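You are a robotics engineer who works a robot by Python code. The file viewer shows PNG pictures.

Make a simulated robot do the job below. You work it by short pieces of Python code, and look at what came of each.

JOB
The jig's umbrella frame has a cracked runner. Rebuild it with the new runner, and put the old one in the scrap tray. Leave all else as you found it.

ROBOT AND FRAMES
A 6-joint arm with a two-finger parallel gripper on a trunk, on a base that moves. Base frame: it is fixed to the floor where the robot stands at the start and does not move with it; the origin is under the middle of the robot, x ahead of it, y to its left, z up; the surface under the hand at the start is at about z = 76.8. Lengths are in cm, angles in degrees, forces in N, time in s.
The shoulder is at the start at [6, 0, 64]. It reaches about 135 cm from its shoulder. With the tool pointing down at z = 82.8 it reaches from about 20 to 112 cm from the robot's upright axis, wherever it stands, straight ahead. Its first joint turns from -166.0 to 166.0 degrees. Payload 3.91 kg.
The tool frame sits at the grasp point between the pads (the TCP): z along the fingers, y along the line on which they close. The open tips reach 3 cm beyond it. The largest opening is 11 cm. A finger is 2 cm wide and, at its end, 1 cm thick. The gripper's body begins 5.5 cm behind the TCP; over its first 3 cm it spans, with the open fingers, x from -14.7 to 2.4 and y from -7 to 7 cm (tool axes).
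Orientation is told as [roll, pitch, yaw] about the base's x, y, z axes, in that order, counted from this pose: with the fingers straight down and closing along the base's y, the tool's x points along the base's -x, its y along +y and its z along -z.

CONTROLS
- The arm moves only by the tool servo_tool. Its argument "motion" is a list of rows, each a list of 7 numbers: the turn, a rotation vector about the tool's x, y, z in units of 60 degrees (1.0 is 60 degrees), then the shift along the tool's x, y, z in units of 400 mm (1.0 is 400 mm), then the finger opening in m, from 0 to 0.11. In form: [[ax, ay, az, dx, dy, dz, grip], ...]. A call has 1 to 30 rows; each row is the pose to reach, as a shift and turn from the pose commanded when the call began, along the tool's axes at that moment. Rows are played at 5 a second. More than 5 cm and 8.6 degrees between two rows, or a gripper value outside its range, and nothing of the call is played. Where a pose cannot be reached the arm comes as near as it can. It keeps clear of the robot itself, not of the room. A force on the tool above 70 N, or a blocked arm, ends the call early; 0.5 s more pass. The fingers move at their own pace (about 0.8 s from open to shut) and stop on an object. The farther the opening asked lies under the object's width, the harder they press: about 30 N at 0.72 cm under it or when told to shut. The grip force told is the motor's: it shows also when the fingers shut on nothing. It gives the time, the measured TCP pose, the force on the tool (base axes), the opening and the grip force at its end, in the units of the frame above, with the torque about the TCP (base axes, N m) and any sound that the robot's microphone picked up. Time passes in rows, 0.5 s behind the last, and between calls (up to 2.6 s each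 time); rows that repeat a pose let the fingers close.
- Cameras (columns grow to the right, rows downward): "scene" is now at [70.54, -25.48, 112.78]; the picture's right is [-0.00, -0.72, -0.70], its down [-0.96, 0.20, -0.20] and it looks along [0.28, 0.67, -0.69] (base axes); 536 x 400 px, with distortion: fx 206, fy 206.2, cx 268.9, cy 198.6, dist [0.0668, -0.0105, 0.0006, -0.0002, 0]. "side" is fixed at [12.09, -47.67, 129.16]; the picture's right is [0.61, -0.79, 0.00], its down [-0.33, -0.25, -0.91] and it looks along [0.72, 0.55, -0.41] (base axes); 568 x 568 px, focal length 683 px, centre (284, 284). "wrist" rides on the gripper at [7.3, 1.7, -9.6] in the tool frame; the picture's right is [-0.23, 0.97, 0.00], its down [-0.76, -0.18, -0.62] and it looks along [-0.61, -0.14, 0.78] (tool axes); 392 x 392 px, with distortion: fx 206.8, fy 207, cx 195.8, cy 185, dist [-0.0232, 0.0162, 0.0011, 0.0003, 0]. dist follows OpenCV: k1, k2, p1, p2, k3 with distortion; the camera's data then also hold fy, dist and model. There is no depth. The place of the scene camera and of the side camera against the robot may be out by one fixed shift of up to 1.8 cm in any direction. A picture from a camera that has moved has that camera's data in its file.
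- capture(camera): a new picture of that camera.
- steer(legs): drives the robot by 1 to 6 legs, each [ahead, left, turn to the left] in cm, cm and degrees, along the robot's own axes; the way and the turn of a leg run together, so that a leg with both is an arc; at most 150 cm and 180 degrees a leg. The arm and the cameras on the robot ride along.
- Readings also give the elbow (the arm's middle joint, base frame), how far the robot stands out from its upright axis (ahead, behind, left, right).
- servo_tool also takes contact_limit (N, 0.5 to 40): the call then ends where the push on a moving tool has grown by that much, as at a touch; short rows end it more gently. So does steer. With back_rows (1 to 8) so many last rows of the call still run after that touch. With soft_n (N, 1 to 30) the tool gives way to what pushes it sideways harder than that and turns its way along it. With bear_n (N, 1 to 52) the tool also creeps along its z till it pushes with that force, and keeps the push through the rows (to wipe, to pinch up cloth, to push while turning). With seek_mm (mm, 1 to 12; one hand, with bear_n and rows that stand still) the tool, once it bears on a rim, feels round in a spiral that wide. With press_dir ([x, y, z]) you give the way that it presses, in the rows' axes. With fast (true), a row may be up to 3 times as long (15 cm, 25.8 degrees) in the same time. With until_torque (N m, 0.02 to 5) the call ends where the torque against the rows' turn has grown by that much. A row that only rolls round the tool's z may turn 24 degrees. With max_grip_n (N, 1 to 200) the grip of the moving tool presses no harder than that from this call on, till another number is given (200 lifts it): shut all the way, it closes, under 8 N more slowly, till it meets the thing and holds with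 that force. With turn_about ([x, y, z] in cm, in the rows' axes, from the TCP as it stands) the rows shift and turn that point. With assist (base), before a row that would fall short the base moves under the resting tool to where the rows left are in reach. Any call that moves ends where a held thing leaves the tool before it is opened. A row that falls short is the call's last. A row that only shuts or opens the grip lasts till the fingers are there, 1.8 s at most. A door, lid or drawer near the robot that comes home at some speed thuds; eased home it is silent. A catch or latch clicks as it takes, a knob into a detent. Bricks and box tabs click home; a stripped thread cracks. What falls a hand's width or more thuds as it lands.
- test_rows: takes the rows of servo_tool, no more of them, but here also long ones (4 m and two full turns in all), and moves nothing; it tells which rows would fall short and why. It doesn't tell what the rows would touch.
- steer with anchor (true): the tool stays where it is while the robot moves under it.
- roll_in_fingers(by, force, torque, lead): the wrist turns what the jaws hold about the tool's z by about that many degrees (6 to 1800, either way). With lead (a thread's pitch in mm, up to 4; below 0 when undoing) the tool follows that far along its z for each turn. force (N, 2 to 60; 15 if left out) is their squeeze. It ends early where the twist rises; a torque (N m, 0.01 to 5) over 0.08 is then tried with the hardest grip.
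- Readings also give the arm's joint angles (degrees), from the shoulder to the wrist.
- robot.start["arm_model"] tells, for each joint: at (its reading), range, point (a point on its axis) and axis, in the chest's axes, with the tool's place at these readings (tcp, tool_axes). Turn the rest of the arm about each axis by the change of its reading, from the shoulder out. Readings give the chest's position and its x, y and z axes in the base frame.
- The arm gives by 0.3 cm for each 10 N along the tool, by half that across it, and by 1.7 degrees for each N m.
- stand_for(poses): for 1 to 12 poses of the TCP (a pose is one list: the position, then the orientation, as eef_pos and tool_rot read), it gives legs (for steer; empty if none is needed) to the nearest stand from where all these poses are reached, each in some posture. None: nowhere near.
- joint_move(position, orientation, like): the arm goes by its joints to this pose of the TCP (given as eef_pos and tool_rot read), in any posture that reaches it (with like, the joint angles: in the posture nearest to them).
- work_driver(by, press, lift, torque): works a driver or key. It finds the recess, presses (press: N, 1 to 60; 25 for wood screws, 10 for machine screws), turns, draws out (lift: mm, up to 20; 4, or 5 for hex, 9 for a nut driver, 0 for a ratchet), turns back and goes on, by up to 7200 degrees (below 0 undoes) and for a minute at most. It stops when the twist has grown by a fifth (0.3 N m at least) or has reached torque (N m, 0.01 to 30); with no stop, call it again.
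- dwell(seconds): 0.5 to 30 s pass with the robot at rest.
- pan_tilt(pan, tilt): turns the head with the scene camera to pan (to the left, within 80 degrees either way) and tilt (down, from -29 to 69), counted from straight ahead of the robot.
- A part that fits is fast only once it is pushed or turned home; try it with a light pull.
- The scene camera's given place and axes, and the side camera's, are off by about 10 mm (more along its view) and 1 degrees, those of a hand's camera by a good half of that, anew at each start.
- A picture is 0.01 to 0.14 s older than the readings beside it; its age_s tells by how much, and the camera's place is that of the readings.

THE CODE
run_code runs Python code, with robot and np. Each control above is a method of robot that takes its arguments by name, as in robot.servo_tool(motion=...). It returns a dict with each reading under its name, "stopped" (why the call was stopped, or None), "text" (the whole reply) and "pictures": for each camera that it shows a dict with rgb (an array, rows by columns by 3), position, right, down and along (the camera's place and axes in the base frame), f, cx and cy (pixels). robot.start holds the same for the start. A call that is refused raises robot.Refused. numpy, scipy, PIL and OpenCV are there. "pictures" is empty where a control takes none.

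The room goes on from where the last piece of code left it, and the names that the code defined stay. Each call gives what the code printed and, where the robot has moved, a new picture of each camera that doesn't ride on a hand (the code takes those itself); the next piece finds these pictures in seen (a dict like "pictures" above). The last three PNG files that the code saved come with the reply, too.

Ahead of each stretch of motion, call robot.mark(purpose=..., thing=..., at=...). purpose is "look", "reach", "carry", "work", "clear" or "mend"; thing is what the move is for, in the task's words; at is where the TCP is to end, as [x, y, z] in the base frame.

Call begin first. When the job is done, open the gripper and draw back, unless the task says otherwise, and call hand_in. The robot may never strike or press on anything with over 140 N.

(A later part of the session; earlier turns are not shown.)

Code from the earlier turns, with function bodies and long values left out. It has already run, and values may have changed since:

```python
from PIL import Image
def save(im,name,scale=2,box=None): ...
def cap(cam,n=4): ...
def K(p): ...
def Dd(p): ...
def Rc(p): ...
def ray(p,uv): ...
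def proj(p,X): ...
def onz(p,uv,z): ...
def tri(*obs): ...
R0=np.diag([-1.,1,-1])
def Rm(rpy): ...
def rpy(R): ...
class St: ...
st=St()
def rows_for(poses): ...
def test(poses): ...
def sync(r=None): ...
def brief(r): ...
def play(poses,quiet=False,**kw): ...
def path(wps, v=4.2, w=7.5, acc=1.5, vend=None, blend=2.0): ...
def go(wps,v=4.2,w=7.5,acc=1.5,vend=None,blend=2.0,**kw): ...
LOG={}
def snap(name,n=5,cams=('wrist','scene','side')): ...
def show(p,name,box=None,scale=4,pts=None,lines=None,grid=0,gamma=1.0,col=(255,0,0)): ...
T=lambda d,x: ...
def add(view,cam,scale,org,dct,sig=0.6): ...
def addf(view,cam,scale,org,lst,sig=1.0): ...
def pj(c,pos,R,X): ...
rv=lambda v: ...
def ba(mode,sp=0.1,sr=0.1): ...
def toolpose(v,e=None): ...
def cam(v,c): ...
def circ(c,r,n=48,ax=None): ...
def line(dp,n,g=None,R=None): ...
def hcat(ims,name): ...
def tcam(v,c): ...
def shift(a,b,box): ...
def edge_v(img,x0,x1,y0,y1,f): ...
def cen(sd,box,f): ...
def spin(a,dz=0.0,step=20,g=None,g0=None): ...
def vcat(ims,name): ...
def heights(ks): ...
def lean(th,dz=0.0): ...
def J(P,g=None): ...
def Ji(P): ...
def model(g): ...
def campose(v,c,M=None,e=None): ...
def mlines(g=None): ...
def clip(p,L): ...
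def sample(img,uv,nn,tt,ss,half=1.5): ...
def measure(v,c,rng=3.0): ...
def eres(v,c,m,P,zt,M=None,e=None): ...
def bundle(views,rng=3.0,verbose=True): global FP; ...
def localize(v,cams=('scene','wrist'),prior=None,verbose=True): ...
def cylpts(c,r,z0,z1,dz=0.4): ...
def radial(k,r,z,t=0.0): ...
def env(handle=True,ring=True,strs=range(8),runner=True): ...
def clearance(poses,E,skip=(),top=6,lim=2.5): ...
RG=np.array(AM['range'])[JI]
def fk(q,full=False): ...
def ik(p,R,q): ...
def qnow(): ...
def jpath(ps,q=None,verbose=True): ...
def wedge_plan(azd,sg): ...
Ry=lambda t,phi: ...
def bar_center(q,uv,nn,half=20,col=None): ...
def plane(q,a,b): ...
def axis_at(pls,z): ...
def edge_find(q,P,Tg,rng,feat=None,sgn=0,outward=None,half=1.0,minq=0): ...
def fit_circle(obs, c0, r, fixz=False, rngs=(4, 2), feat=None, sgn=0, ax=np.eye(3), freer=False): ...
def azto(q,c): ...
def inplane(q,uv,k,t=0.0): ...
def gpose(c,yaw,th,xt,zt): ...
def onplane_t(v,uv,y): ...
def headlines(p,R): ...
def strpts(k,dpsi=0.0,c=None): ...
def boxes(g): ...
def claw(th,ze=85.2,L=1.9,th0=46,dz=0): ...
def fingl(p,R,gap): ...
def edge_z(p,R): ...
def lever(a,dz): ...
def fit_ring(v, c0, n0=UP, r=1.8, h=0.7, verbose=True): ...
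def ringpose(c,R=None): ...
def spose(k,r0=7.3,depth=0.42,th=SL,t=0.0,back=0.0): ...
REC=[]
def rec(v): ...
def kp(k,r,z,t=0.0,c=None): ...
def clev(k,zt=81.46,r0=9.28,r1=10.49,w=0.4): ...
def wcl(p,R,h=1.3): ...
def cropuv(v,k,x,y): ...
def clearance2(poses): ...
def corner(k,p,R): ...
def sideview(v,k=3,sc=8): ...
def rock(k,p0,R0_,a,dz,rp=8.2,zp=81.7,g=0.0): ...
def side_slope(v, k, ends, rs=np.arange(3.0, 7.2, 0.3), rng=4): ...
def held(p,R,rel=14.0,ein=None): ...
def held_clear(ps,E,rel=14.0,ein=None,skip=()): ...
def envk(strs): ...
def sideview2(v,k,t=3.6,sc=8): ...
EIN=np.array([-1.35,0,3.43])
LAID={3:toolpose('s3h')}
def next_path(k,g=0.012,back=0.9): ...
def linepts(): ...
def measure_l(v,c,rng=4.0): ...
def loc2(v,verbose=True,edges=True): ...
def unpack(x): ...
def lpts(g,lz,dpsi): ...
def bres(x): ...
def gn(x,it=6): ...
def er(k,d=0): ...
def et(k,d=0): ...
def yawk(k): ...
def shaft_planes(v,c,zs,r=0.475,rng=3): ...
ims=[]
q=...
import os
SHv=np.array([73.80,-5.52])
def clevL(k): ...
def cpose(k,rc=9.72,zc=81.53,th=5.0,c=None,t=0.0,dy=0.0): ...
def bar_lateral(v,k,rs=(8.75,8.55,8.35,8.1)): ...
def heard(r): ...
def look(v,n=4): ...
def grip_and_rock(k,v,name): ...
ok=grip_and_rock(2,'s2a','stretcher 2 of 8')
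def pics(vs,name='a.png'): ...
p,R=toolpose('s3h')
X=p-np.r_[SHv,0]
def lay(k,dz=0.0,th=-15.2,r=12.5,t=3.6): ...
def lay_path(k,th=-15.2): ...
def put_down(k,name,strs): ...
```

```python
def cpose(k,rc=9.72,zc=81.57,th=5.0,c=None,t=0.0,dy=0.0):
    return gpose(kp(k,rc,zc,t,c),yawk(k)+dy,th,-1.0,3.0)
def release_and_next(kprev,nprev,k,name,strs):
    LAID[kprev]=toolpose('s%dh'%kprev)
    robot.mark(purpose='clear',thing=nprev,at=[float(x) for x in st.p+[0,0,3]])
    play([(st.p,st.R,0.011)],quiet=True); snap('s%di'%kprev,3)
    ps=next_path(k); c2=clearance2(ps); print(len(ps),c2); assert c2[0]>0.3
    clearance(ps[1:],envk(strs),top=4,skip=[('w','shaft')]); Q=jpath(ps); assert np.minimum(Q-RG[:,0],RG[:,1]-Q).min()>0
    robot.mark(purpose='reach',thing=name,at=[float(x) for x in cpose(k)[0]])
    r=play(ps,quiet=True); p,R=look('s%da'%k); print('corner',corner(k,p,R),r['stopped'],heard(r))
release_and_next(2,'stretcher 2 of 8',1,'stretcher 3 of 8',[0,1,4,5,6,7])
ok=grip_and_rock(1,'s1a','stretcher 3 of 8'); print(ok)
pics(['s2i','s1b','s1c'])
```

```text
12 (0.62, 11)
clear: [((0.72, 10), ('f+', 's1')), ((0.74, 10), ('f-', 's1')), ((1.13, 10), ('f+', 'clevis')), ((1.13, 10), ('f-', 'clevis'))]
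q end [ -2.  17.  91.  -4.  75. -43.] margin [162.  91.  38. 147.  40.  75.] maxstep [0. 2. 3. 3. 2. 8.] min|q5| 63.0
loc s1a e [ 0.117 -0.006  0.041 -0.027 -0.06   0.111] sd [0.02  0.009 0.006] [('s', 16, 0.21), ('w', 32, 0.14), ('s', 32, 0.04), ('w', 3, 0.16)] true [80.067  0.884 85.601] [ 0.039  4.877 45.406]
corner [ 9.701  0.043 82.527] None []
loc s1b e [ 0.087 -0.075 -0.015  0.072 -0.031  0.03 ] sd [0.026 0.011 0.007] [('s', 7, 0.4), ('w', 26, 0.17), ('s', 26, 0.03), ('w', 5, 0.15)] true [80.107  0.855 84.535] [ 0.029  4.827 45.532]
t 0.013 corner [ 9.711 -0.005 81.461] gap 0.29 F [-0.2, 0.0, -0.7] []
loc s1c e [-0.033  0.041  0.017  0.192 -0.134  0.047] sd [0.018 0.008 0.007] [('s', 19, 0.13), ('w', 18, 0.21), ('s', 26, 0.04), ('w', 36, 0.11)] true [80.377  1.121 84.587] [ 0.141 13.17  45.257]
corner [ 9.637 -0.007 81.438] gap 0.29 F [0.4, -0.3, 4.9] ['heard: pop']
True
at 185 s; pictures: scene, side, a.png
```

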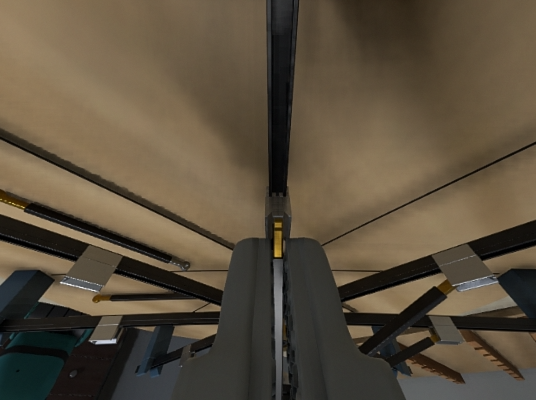

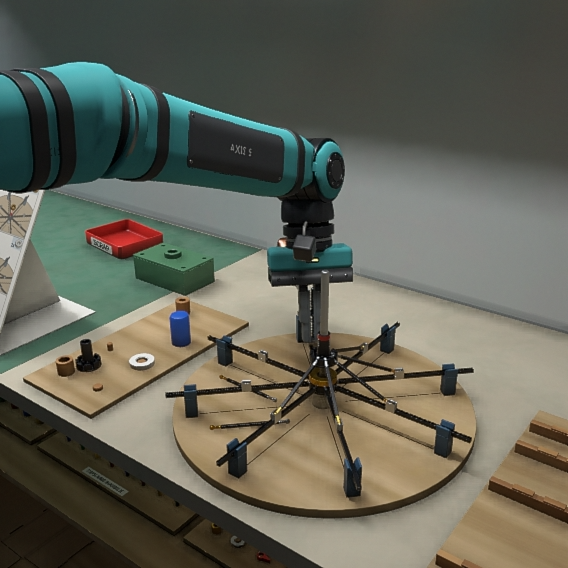

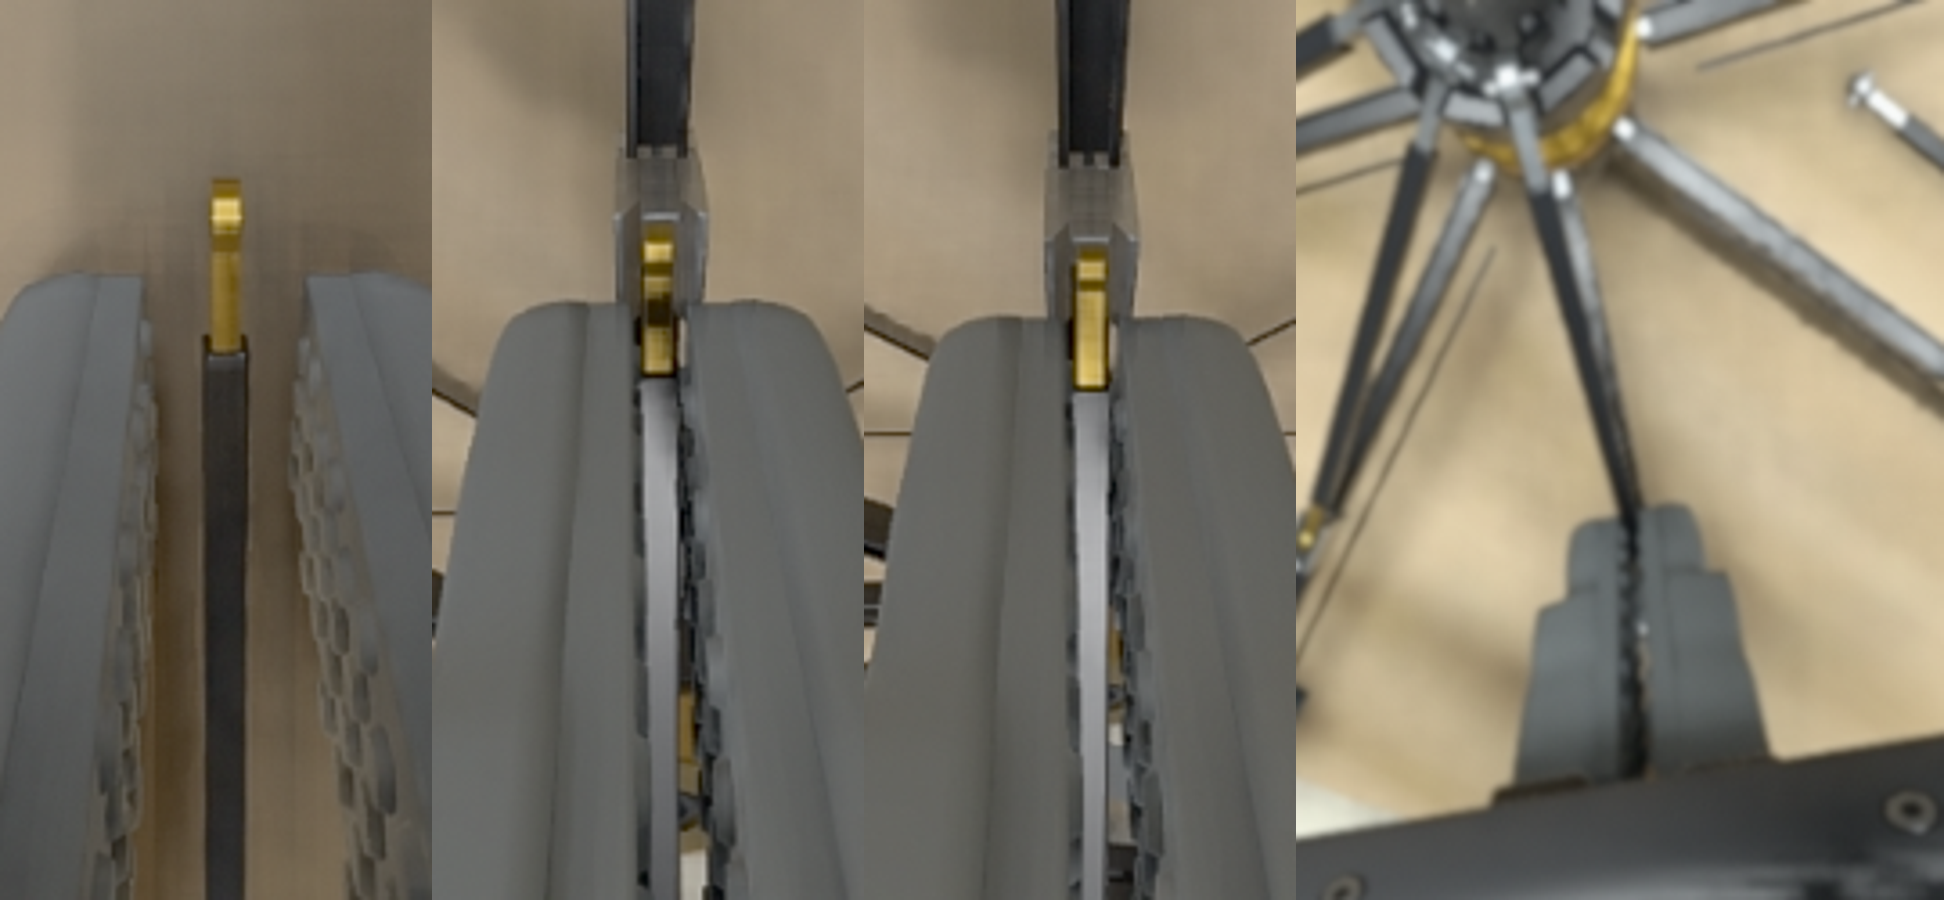

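```python
def cpose(k,rc=9.72,zc=81.61,th=5.0,c=None,t=0.0,dy=0.0):
    return gpose(kp(k,rc,zc,t,c),yawk(k)+dy,th,-1.0,3.0)
def lay(k,dz=0.0,th=-15.2,r=12.5,t=3.6):
    return kp(k,r,80.46+dz,t),rv([0,0,yawk(k)])@rv([0,th,0])@R0
def cycle(k,i,knext,left):
    r=put_down(k,'stretcher %d of 8'%i,left)
    p,R=toolpose('s%dh'%k)
    assert r['stopped'] is None and 0.2<r['finger_gap']<0.42 and p[2]<80.6 and not heard(r),'check'
    if knext is None: return
    release_and_next(k,'stretcher %d of 8'%i,knext,'stretcher %d of 8'%(i+1),left)
    ok=grip_and_rock(knext,'s%da'%knext,'stretcher %d of 8'%(i+1)); print('popped',ok)
    pics(['s%di'%k,'s%db'%knext,'s%dc'%knext]); return ok
cycle(1,3,0,[0,4,5,6,7])
```

```text
12 (2.4, 0)
clear: [((0.17, 10), ('f+', 'bench')), ((0.28, 10), ('f-', 'bench')), ((1.31, 0), ('f+', 'clevis')), ((1.31, 0), ('f-', 'clevis'))]
held: [((0.67, 4), 'ribs'), ((1.3, 0), 'clevis'), ((1.32, 0), 'runner'), ((1.62, 0), 'shaft')]
q end [ -2.  14. 102.  13.  53. -51.] margin [161.  98.  45. 151.  33. 121.] maxstep [1. 2. 3. 5. 6. 3.] min|q5| 53.0
loc s1h e [ 0.039  0.03   0.095 -0.091  0.094 -0.02 ] sd [0.01  0.009 0.012] [('s', 10, 0.31), ('w', 29, 0.14), ('w', 18, 0.11)] true [80.119  5.93  80.485] [  0.203 -14.969  45.279]
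gap 0.29 F [-0.4, 0.8, 2.8] [] None cmd [80.021  5.904 80.46 ]
12 (0.63, 11)
clear: [((0.75, 10), ('f+', 's0')), ((0.77, 10), ('f-', 's0')), ((1.17, 10), ('f+', 'clevis')), ((1.17, 10), ('f-', 'clevis'))]
q end [ 4. 21. 87. -0. 78. -4.] margin [160.  97.  45. 151.  37. 121.] maxstep [1. 1. 2. 2. 3. 7.] min|q5| 53.0
loc s0a e [-0.092 -0.106 -0.038 -0.023 -0.157  0.178] sd [0.007 0.016 0.005] [('s', 28, 0.15), ('w', 34, 0.12), ('s', 29, 0.02)] true [82.848 -5.516 85.512] [-0.124  5.043  0.376]
corner [ 9.78  -0.06  82.435] None []
loc s0b e [ 0.021  0.099  0.058  0.092 -0.118 -0.067] sd [0.008 0.014 0.005] [('s', 32, 0.26), ('w', 30, 0.13), ('s', 28, 0.02), ('w', 2, 0.21)] true [82.721 -5.491 84.658] [0.291 5.081 0.441]
t -0.036 corner [ 9.651 -0.011 81.582] gap 0.29 F [0.3, 0.6, -0.3] []
loc s0c e [-0.063  0.002  0.01   0.142 -0.413  0.134] sd [0.009 0.012 0.006] [('s', 16, 0.22), ('w', 26, 0.29), ('s', 32, 0.06), ('w', 7, 0.09)] true [83.137 -5.478 84.59 ] [ 0.144 13.287  0.367]
corner [ 9.621 -0.01  81.441] gap 0.3 F [0.5, -0.5, 1.6] ['heard: pop']
popped True
at 194 s; pictures: scene, side, a.png
```

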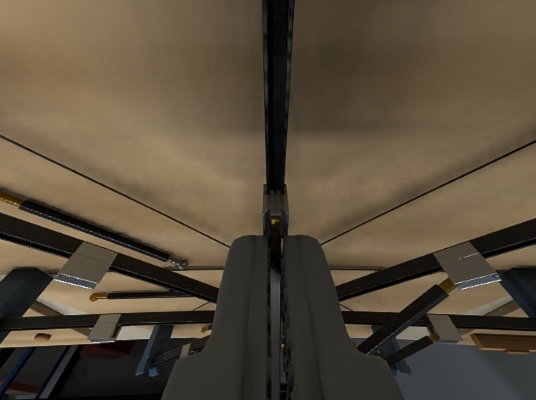

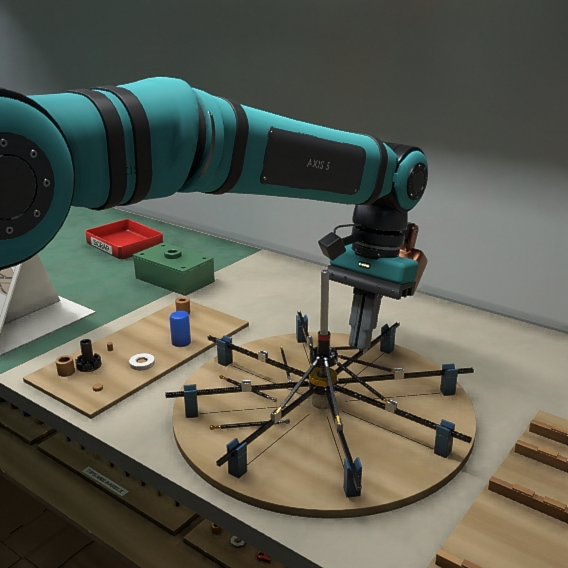

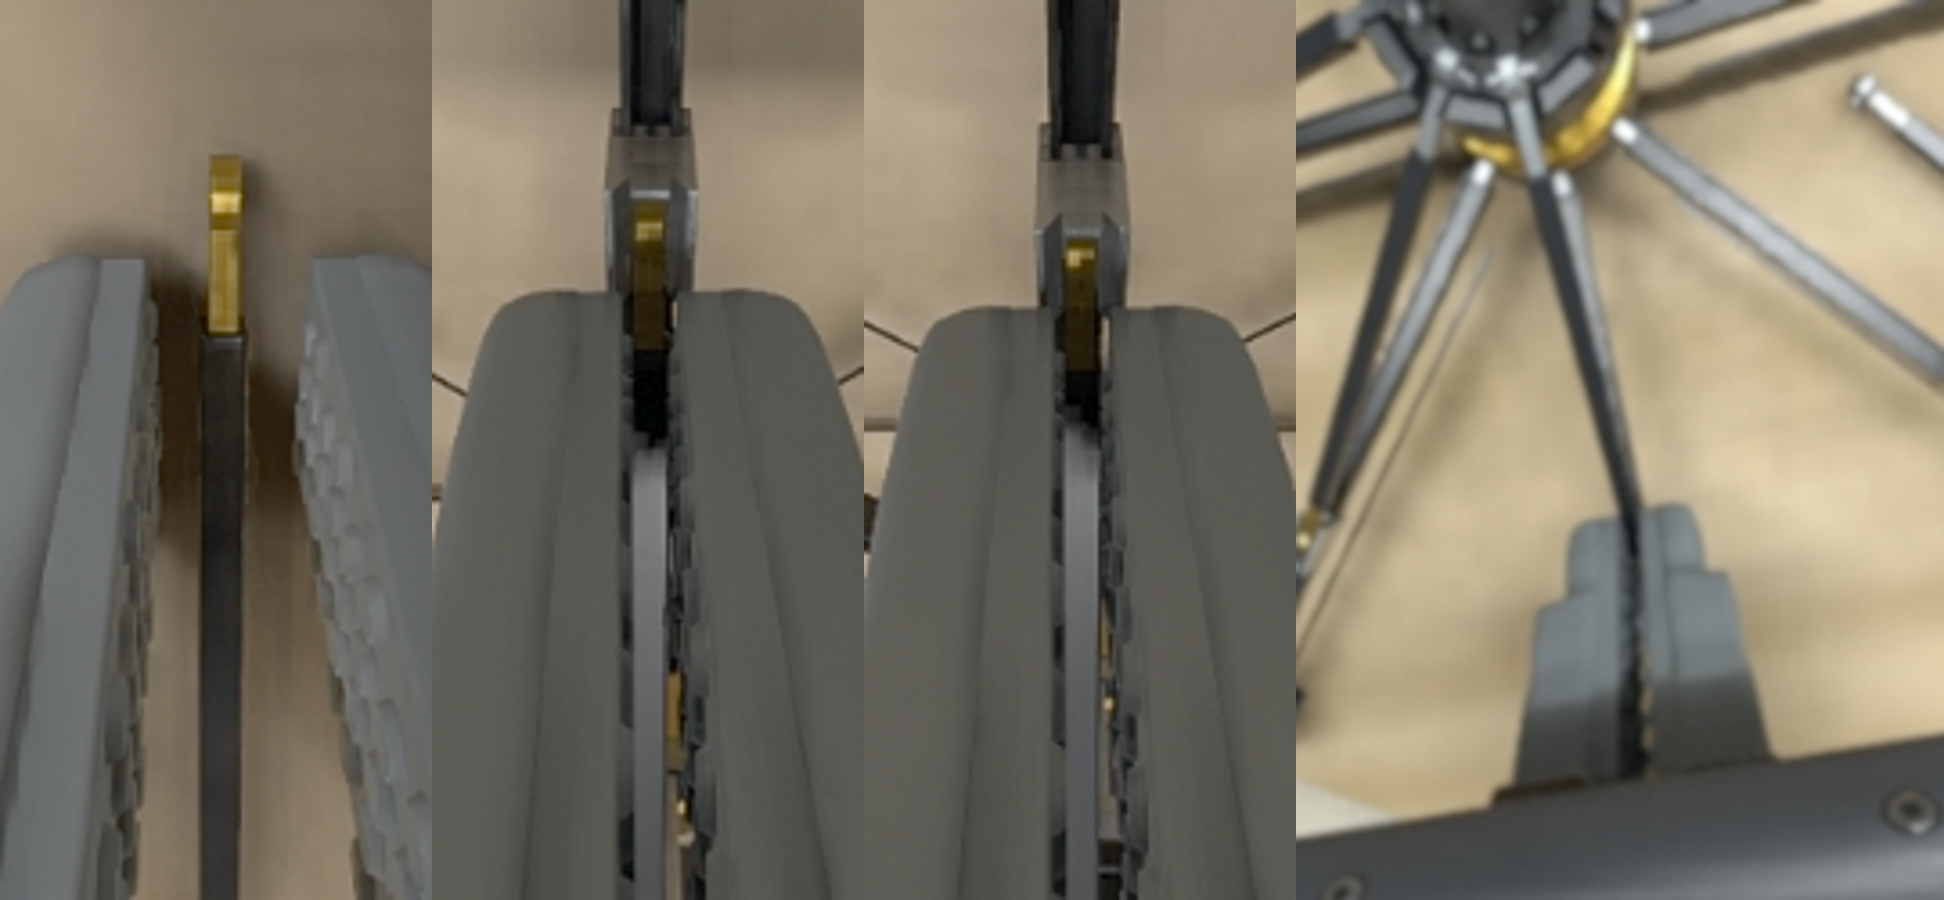

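```python
def cpose(k,rc=9.72,zc=81.58,th=5.0,c=None,t=0.0,dy=0.0):
    return gpose(kp(k,rc,zc,t,c),yawk(k)+dy,th,-1.0,3.0)
LTH={}
def lay(k,dz=0.0,th=None,r=12.5,t=3.6):
    th=LTH.get(k,-15.2) if th is None else th; R=rv([0,0,yawk(k)])@rv([0,th,0])@R0
    z=max(77.45-(R@EIN)[2],77.30-(R@np.array([1,0,3.]))[2]); return kp(k,r,z+dz,t),R
def lay_path(k):
    p,R=toolpose('s%db'%k); gap=max(0,corner(k,p,R)[2]-81.46); LTH[k]=th=-(20.6-rpy(R)[1]-np.degrees(gap/1.55)-0.3); print('lay pitch',round(th,1))
    Ra=rv([0,0,yawk(k)])@rv([0,4,0])@R0; Rb=lay(k,th=th)[1]
    pa=kp(k,12.2,83.1,2.0)-Ra@EIN
    return path([(st.p+[0,0,1.9],st.R,0.0),(pa,Ra,0.0),(lay(k,3.0,th)[0],Rb,0.0),(lay(k,0.0,th)[0],Rb,0.0)],v=2.2,w=7,acc=0.7,vend=0.3,blend=1.0)
def put_down(k,name,strs):
    ps=lay_path(k); Ek=envk(strs); g_=[(p,R,0.003) for p,R,g in ps]
    print(len(ps),clearance2(ps)); clearance(g_[1:],Ek,top=4,skip=[('w','shaft')]); held_clear(ps[2:],Ek,-LTH[k]); Q=jpath(ps); assert np.minimum(Q-RG[:,0],RG[:,1]-Q).min()>-1
    robot.mark(purpose='carry',thing=name+': lay it on the jig beside its rib',at=[float(x) for x in lay(k)[0]])
    r=play(ps,quiet=True); p,R=look('s%dh'%k); print('gap',r['finger_gap'],'F',r['contact_force'],heard(r),r['stopped'],'cmd',st.p)
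    return r
def cycle(k,i,knext,left):
    r=put_down(k,'stretcher %d of 8'%i,left)
    p,R=toolpose('s%dh'%k)
    assert r['stopped'] is None and 0.2<r['finger_gap']<0.42 and p[2]<lay(k)[0][2]+0.13 and not heard(r),'check'
    if knext is None: return
    release_and_next(k,'stretcher %d of 8'%i,knext,'stretcher %d of 8'%(i+1),left)
    ok=grip_and_rock(knext,'s%da'%knext,'stretcher %d of 8'%(i+1)); print('popped',ok)
    pics(['s%di'%k,'s%db'%knext,'s%dc'%knext]); return ok
cycle(0,4,7,[4,5,6,7])
```

```text
lay pitch -10.7
11 (2.4, 0)
clear: [((0.26, 9), ('f+', 'bench')), ((0.26, 9), ('f-', 'bench')), ((1.41, 0), ('f+', 'clevis')), ((1.41, 0), ('f-', 'clevis'))]
held: [((0.55, 4), 'ribs'), ((1.13, 0), 'runner'), ((1.39, 0), 'clevis'), ((1.48, 0), 'shaft')]
q end [ 1. 20. 94.  0. 56. -2.] margin [160.  94.  53. 163.  27. 168.] maxstep [1. 1. 3. 0. 8. 1.] min|q5| 56.0
loc s0h e [ 0.053 -0.082  0.078  0.043  0.083  0.032] sd [0.01  0.008 0.004] [('s', 7, 0.36), ('w', 22, 0.26), ('s', 11, 0.15), ('w', 28, 0.14)] true [86.223 -1.742 80.648] [ -0.156 -10.617   0.424]
gap 0.3 F [1.2, -0.1, 1.6] [] None cmd [86.277 -1.841 80.569]
12 (0.61, 11)
clear: [((0.73, 10), ('f+', 's7')), ((0.75, 10), ('f-', 's7')), ((1.14, 10), ('f+', 'clevis')), ((1.14, 10), ('f-', 'clevis'))]
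q end [10. 18. 90.  3. 76. 34.] margin [154.  98.  53. 161.  39. 138.] maxstep [2. 0. 2. 1. 3. 5.] min|q5| 56.0
loc s7a e [-0.078 -0.091  0.02   0.027 -0.029 -0.086] sd [0.016 0.008 0.006] [('s', 19, 0.13), ('w', 40, 0.14), ('s', 36, 0.05), ('w', 1, 0.2)] true [ 80.132 -11.741  85.59 ] [  0.14    4.998 -44.583]
corner [ 9.611  0.03  82.514] None []
loc s7b e [ 0.075 -0.163  0.04   0.015 -0.06  -0.038] sd [0.021 0.01  0.007] [('s', 11, 0.26), ('w', 32, 0.12), ('s', 26, 0.1), ('w', 3, 0.1)] true [ 80.125 -11.973  84.55 ] [  0.153   5.068 -44.534]
t -0.083 corner [ 9.766 -0.139 81.474] gap 0.26 F [1.5, 1.8, 1.1] []
loc s7c e [-0.007  0.073  0.024 -0.236 -0.07   0.029] sd [0.023 0.015 0.008] [('s', 16, 0.55), ('w', 26, 0.16), ('s', 22, 0.1), ('w', 21, 0.07)] true [ 80.503 -12.277  84.594] [  0.078  13.384 -44.699]
corner [ 9.796 -0.094 81.444] gap 0.26 F [0.8, 1.1, 3.8] ['heard: pop']
popped True
at 203 s; pictures: scene, side, a.png
```

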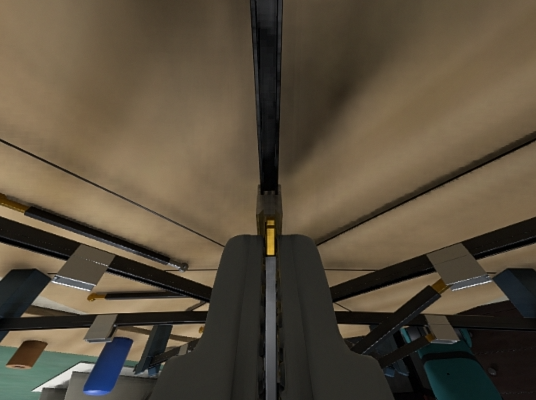

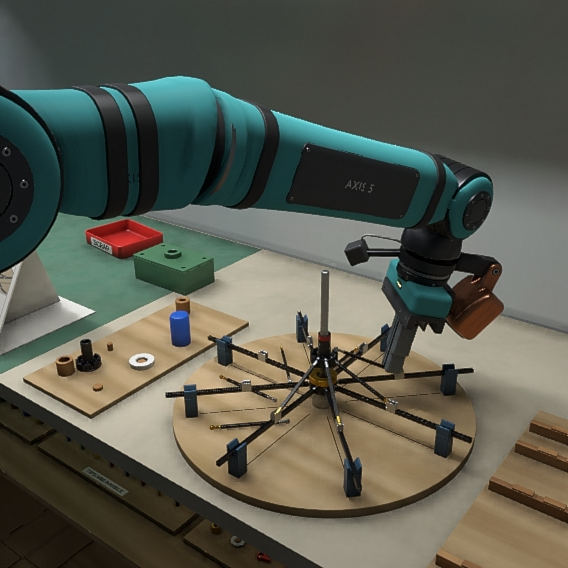

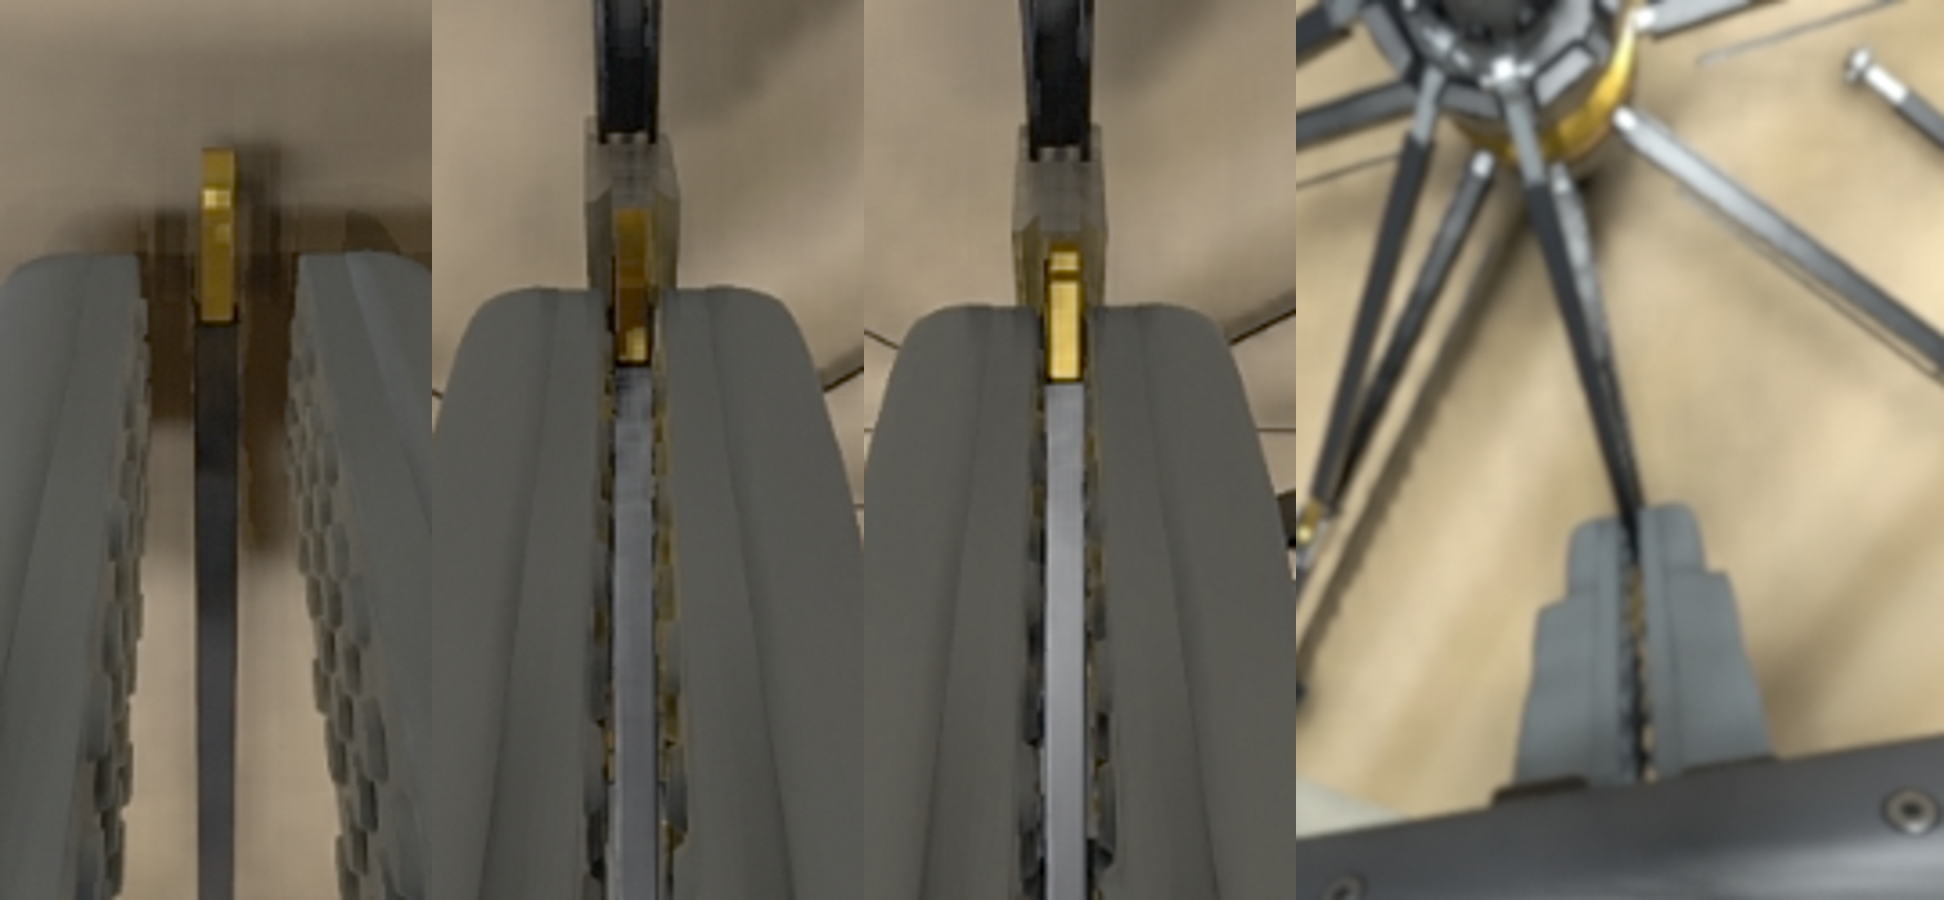

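```python
cycle(7,5,6,[4,5,6])
```

```text
lay pitch -14.7
12 (2.34, 0)
clear: [((0.16, 10), ('f-', 'bench')), ((0.23, 10), ('f+', 'bench')), ((1.3, 0), ('f+', 'clevis')), ((1.3, 0), ('f-', 'clevis'))]
held: [((0.65, 4), 'ribs'), ((1.22, 0), 'runner'), ((1.28, 0), 'clevis'), ((1.52, 0), 'shaft')]
q end [  6.  19.  95. -11.  55.  44.] margin [152.  97.  52. 153.  31. 128.] maxstep [1. 1. 2. 4. 7. 3.] min|q5| 55.0
loc s7h e [0.035 0.025 0.015 0.053 0.121 0.072] sd [0.013 0.009 0.013] [('s', 6, 0.36), ('w', 31, 0.29), ('s', 1, 0.81), ('w', 21, 0.11)] true [ 85.215 -11.825  80.485] [ -0.349 -14.277 -44.816]
gap 0.26 F [-1.3, 0.7, 2.5] [] None cmd [ 85.224 -11.741  80.456]
12 (0.58, 11)
clear: [((0.73, 10), ('f+', 's6')), ((0.75, 10), ('f-', 's6')), ((1.14, 10), ('f+', 'clevis')), ((1.14, 10), ('f-', 'clevis'))]
q end [14. 12. 98.  5. 71. 74.] margin [150.  96.  49. 153.  44.  98.] maxstep [1. 1. 2. 2. 3. 5.] min|q5| 55.0
loc s6a e [ 0.024 -0.073  0.078  0.032  0.015  0.119] sd [0.01  0.009 0.006] [('s', 9, 0.14), ('w', 26, 0.16), ('s', 49, 0.04), ('w', 2, 0.13)] true [ 73.894 -14.543  85.528] [ -0.114   4.932 -89.682]
corner [ 9.762  0.031 82.453] None []
loc s6b e [ 0.069  0.025  0.035 -0.012  0.023  0.038] sd [0.01  0.008 0.005] [('s', 10, 0.06), ('w', 23, 0.14), ('s', 43, 0.04), ('w', 3, 0.17)] true [ 73.769 -14.455  84.675] [ -0.123   4.888 -89.764]
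t -0.104 corner [ 9.675 -0.096 81.6  ] gap 0.25 F [0.2, 0.3, -0.7] []
loc s6c e [ 0.13   0.08  -0.126 -0.34   0.058  0.145] sd [0.013 0.007 0.005] [('s', 8, 0.15), ('w', 16, 0.23), ('s', 37, 0.07), ('w', 30, 0.09)] true [ 73.73  -14.96   84.604] [ -0.061  13.46  -89.769]
corner [ 9.714 -0.134 81.453] gap 0.28 F [0.7, 0.9, 2.6] ['heard: pop']
popped True
at 212 s; pictures: scene, side, a.png
```

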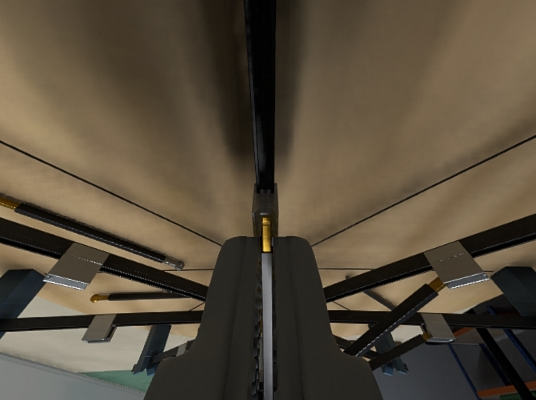

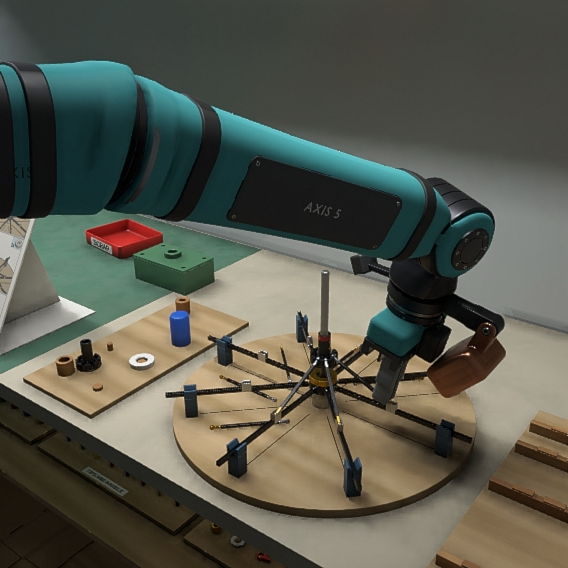

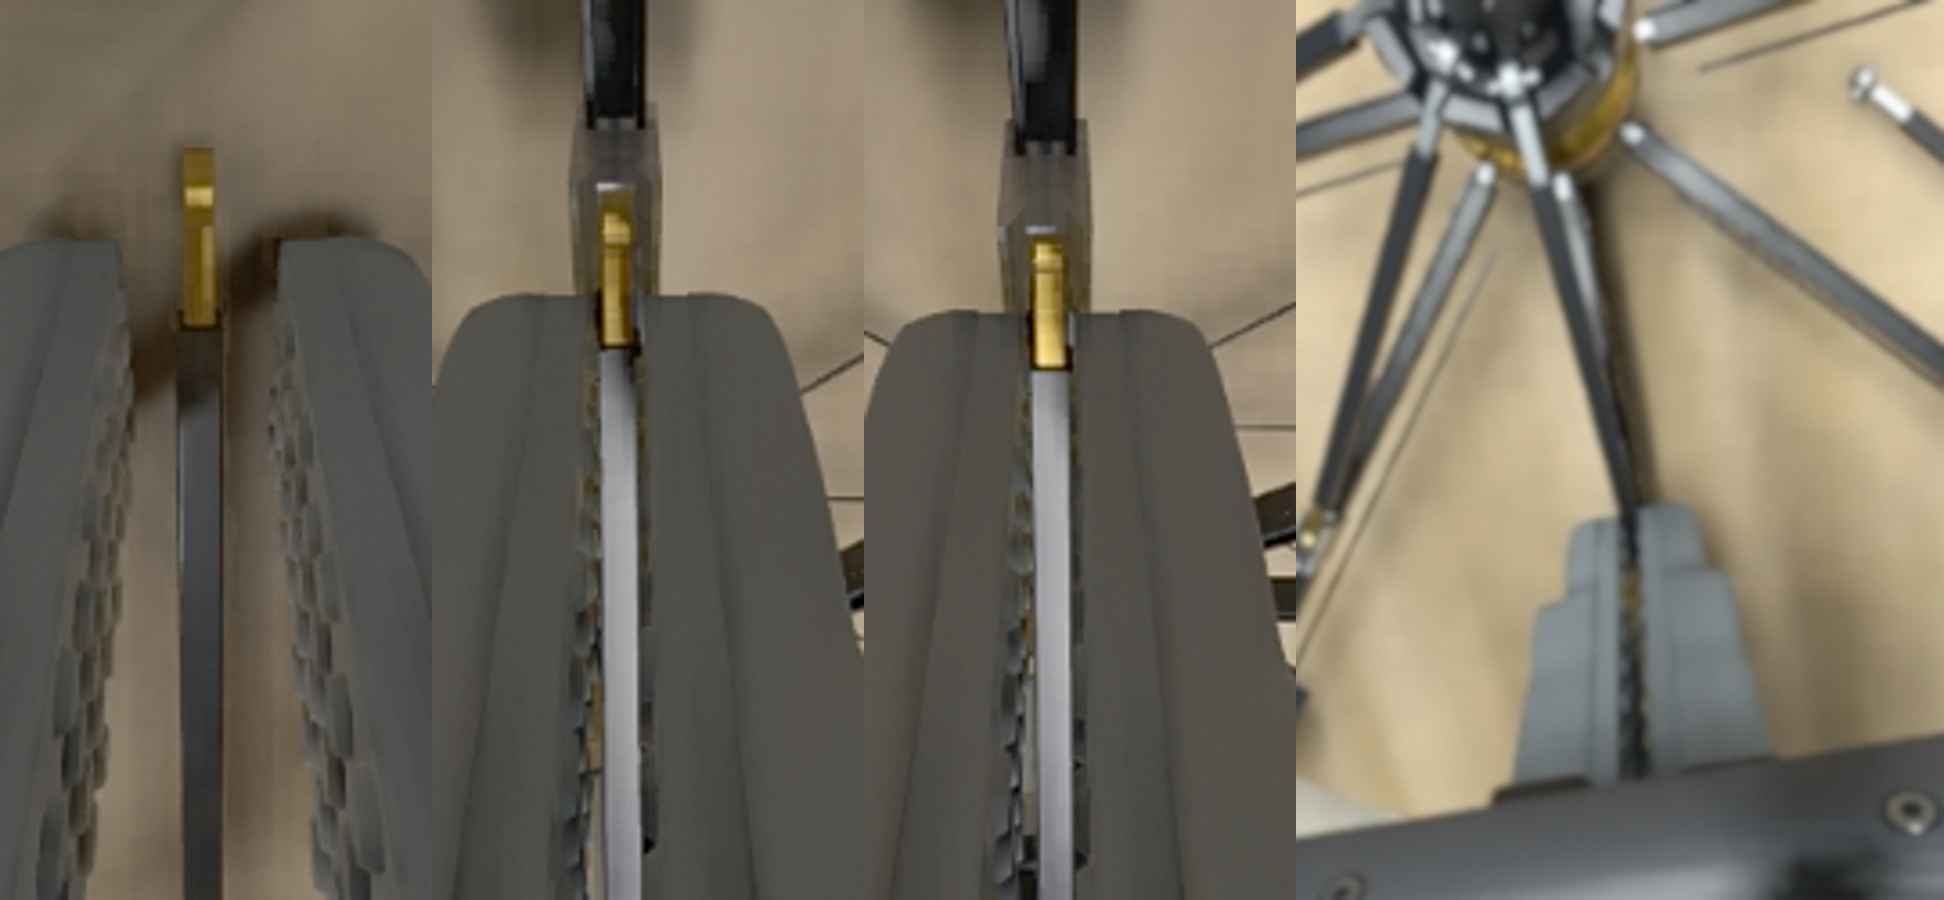

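```python
cycle(6,6,5,[4,5])
q=qnow()
for y in(-150,-165,yawk(4)-360): q=ik(*gpose([*(SHv+[-9,0]),82],y,5,-1,3),q)
print(q.round(1))
for P_ in (cpose(4),cpose(4,th=14),lay(4,th=-15),lay(4,th=-10)): print(ik(*P_,q).round(1))
print(robot.start['arm_model']['joints'][-1] if 'joints' in robot.start['arm_model'] else robot.start['arm_model'])
```

```text
lay pitch -10.2
11 (2.31, 0)
clear: [((0.33, 9), ('f+', 'bench')), ((0.33, 9), ('f-', 'bench')), ((1.36, 0), ('f+', 'clevis')), ((1.36, 0), ('f-', 'clevis'))]
held: [((0.54, 4), 'ribs'), ((1.03, 0), 'runner'), ((1.34, 0), 'clevis'), ((1.35, 0), 'shaft')]
q end [ 11.  17.  98. -11.  64.  83.] margin [148.  97.  48. 150.  41.  89.] maxstep [1. 1. 1. 7. 3. 3.] min|q5| 64.0
loc s6h e [ 0.101 -0.051  0.192  0.04  -0.065 -0.088] sd [0.006 0.009 0.004] [('s', 4, 0.16), ('w', 24, 0.29), ('s', 19, 0.08), ('w', 36, 0.09)] true [ 77.491 -18.061  81.592] [  0.167 -10.16  -89.799]
gap 0.31 F [-0.7, -1.6, 21.5] ['heard: snap'] None cmd [ 77.479 -17.997  80.586]
Traceback (most recent call last):
  File "code111", line 1, in <module>
    cycle(6,6,5,[4,5])
    ~~~~~^^^^^^^^^^^^^
  File "code109", line 21, in cycle
    assert r['stopped'] is None and 0.2<r['finger_gap']<0.42 and p[2]<lay(k)[0][2]+0.13 and not heard(r),'check'
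           ^^^^^^^^^^^^^^^^^^^^^^^^^^^^^^^^^^^^^^^^^^^^^^^^^^^^^^^^^^^^^^^^^^^^^^^^^^^^^^^^^^^^^^^^^^^^^
AssertionError: check
at 214 s; pictures: scene, side
```

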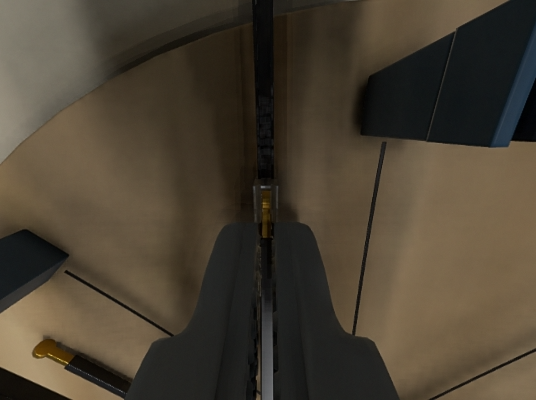

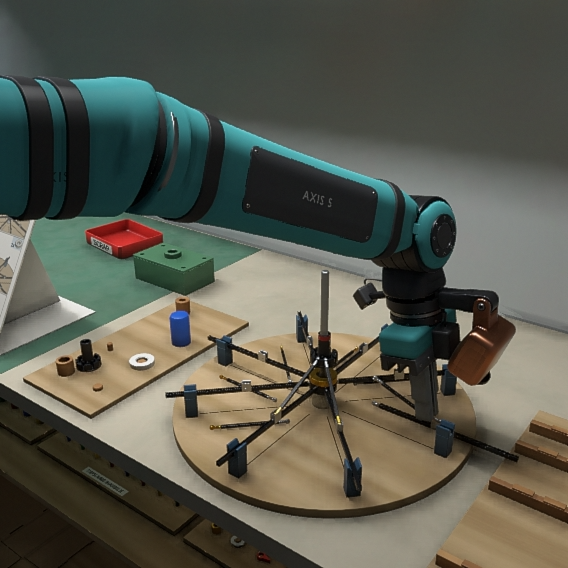

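```python
snap('m0',10); loc2('m0')
q=cam('m0','side'); c=proj(q,np.array([kp(6,8,80,2)]))[0]
show(q,'b.png',box=(c[0]-110,c[1]-75,c[0]+130,c[1]+75),scale=7,gamma=0.7)
show(LOG['m0']['wrist'],'a.png',scale=3,gamma=0.8)
ims=[]
for v in('s7c','s6c','m0'):
    q=cam(v,'side'); c=proj(q,np.array([[*SHv,81.5]]))[0]; ims.append(show(q,None,box=(c[0]-30,c[1]-35,c[0]+30,c[1]+30),scale=10,gamma=0.6))
hcat(ims,'c.png')
```

```text
loc m0 e [ 0.1   -0.051  0.192  0.041 -0.066 -0.089] sd [0.006 0.009 0.004] [('s', 3, 0.26), ('w', 24, 0.24), ('s', 19, 0.09), ('w', 36, 0.08)] true [ 77.49  -18.061  81.592] [  0.168 -10.159 -89.801]
at 214 s; pictures: b.png, a.png, c.png
```

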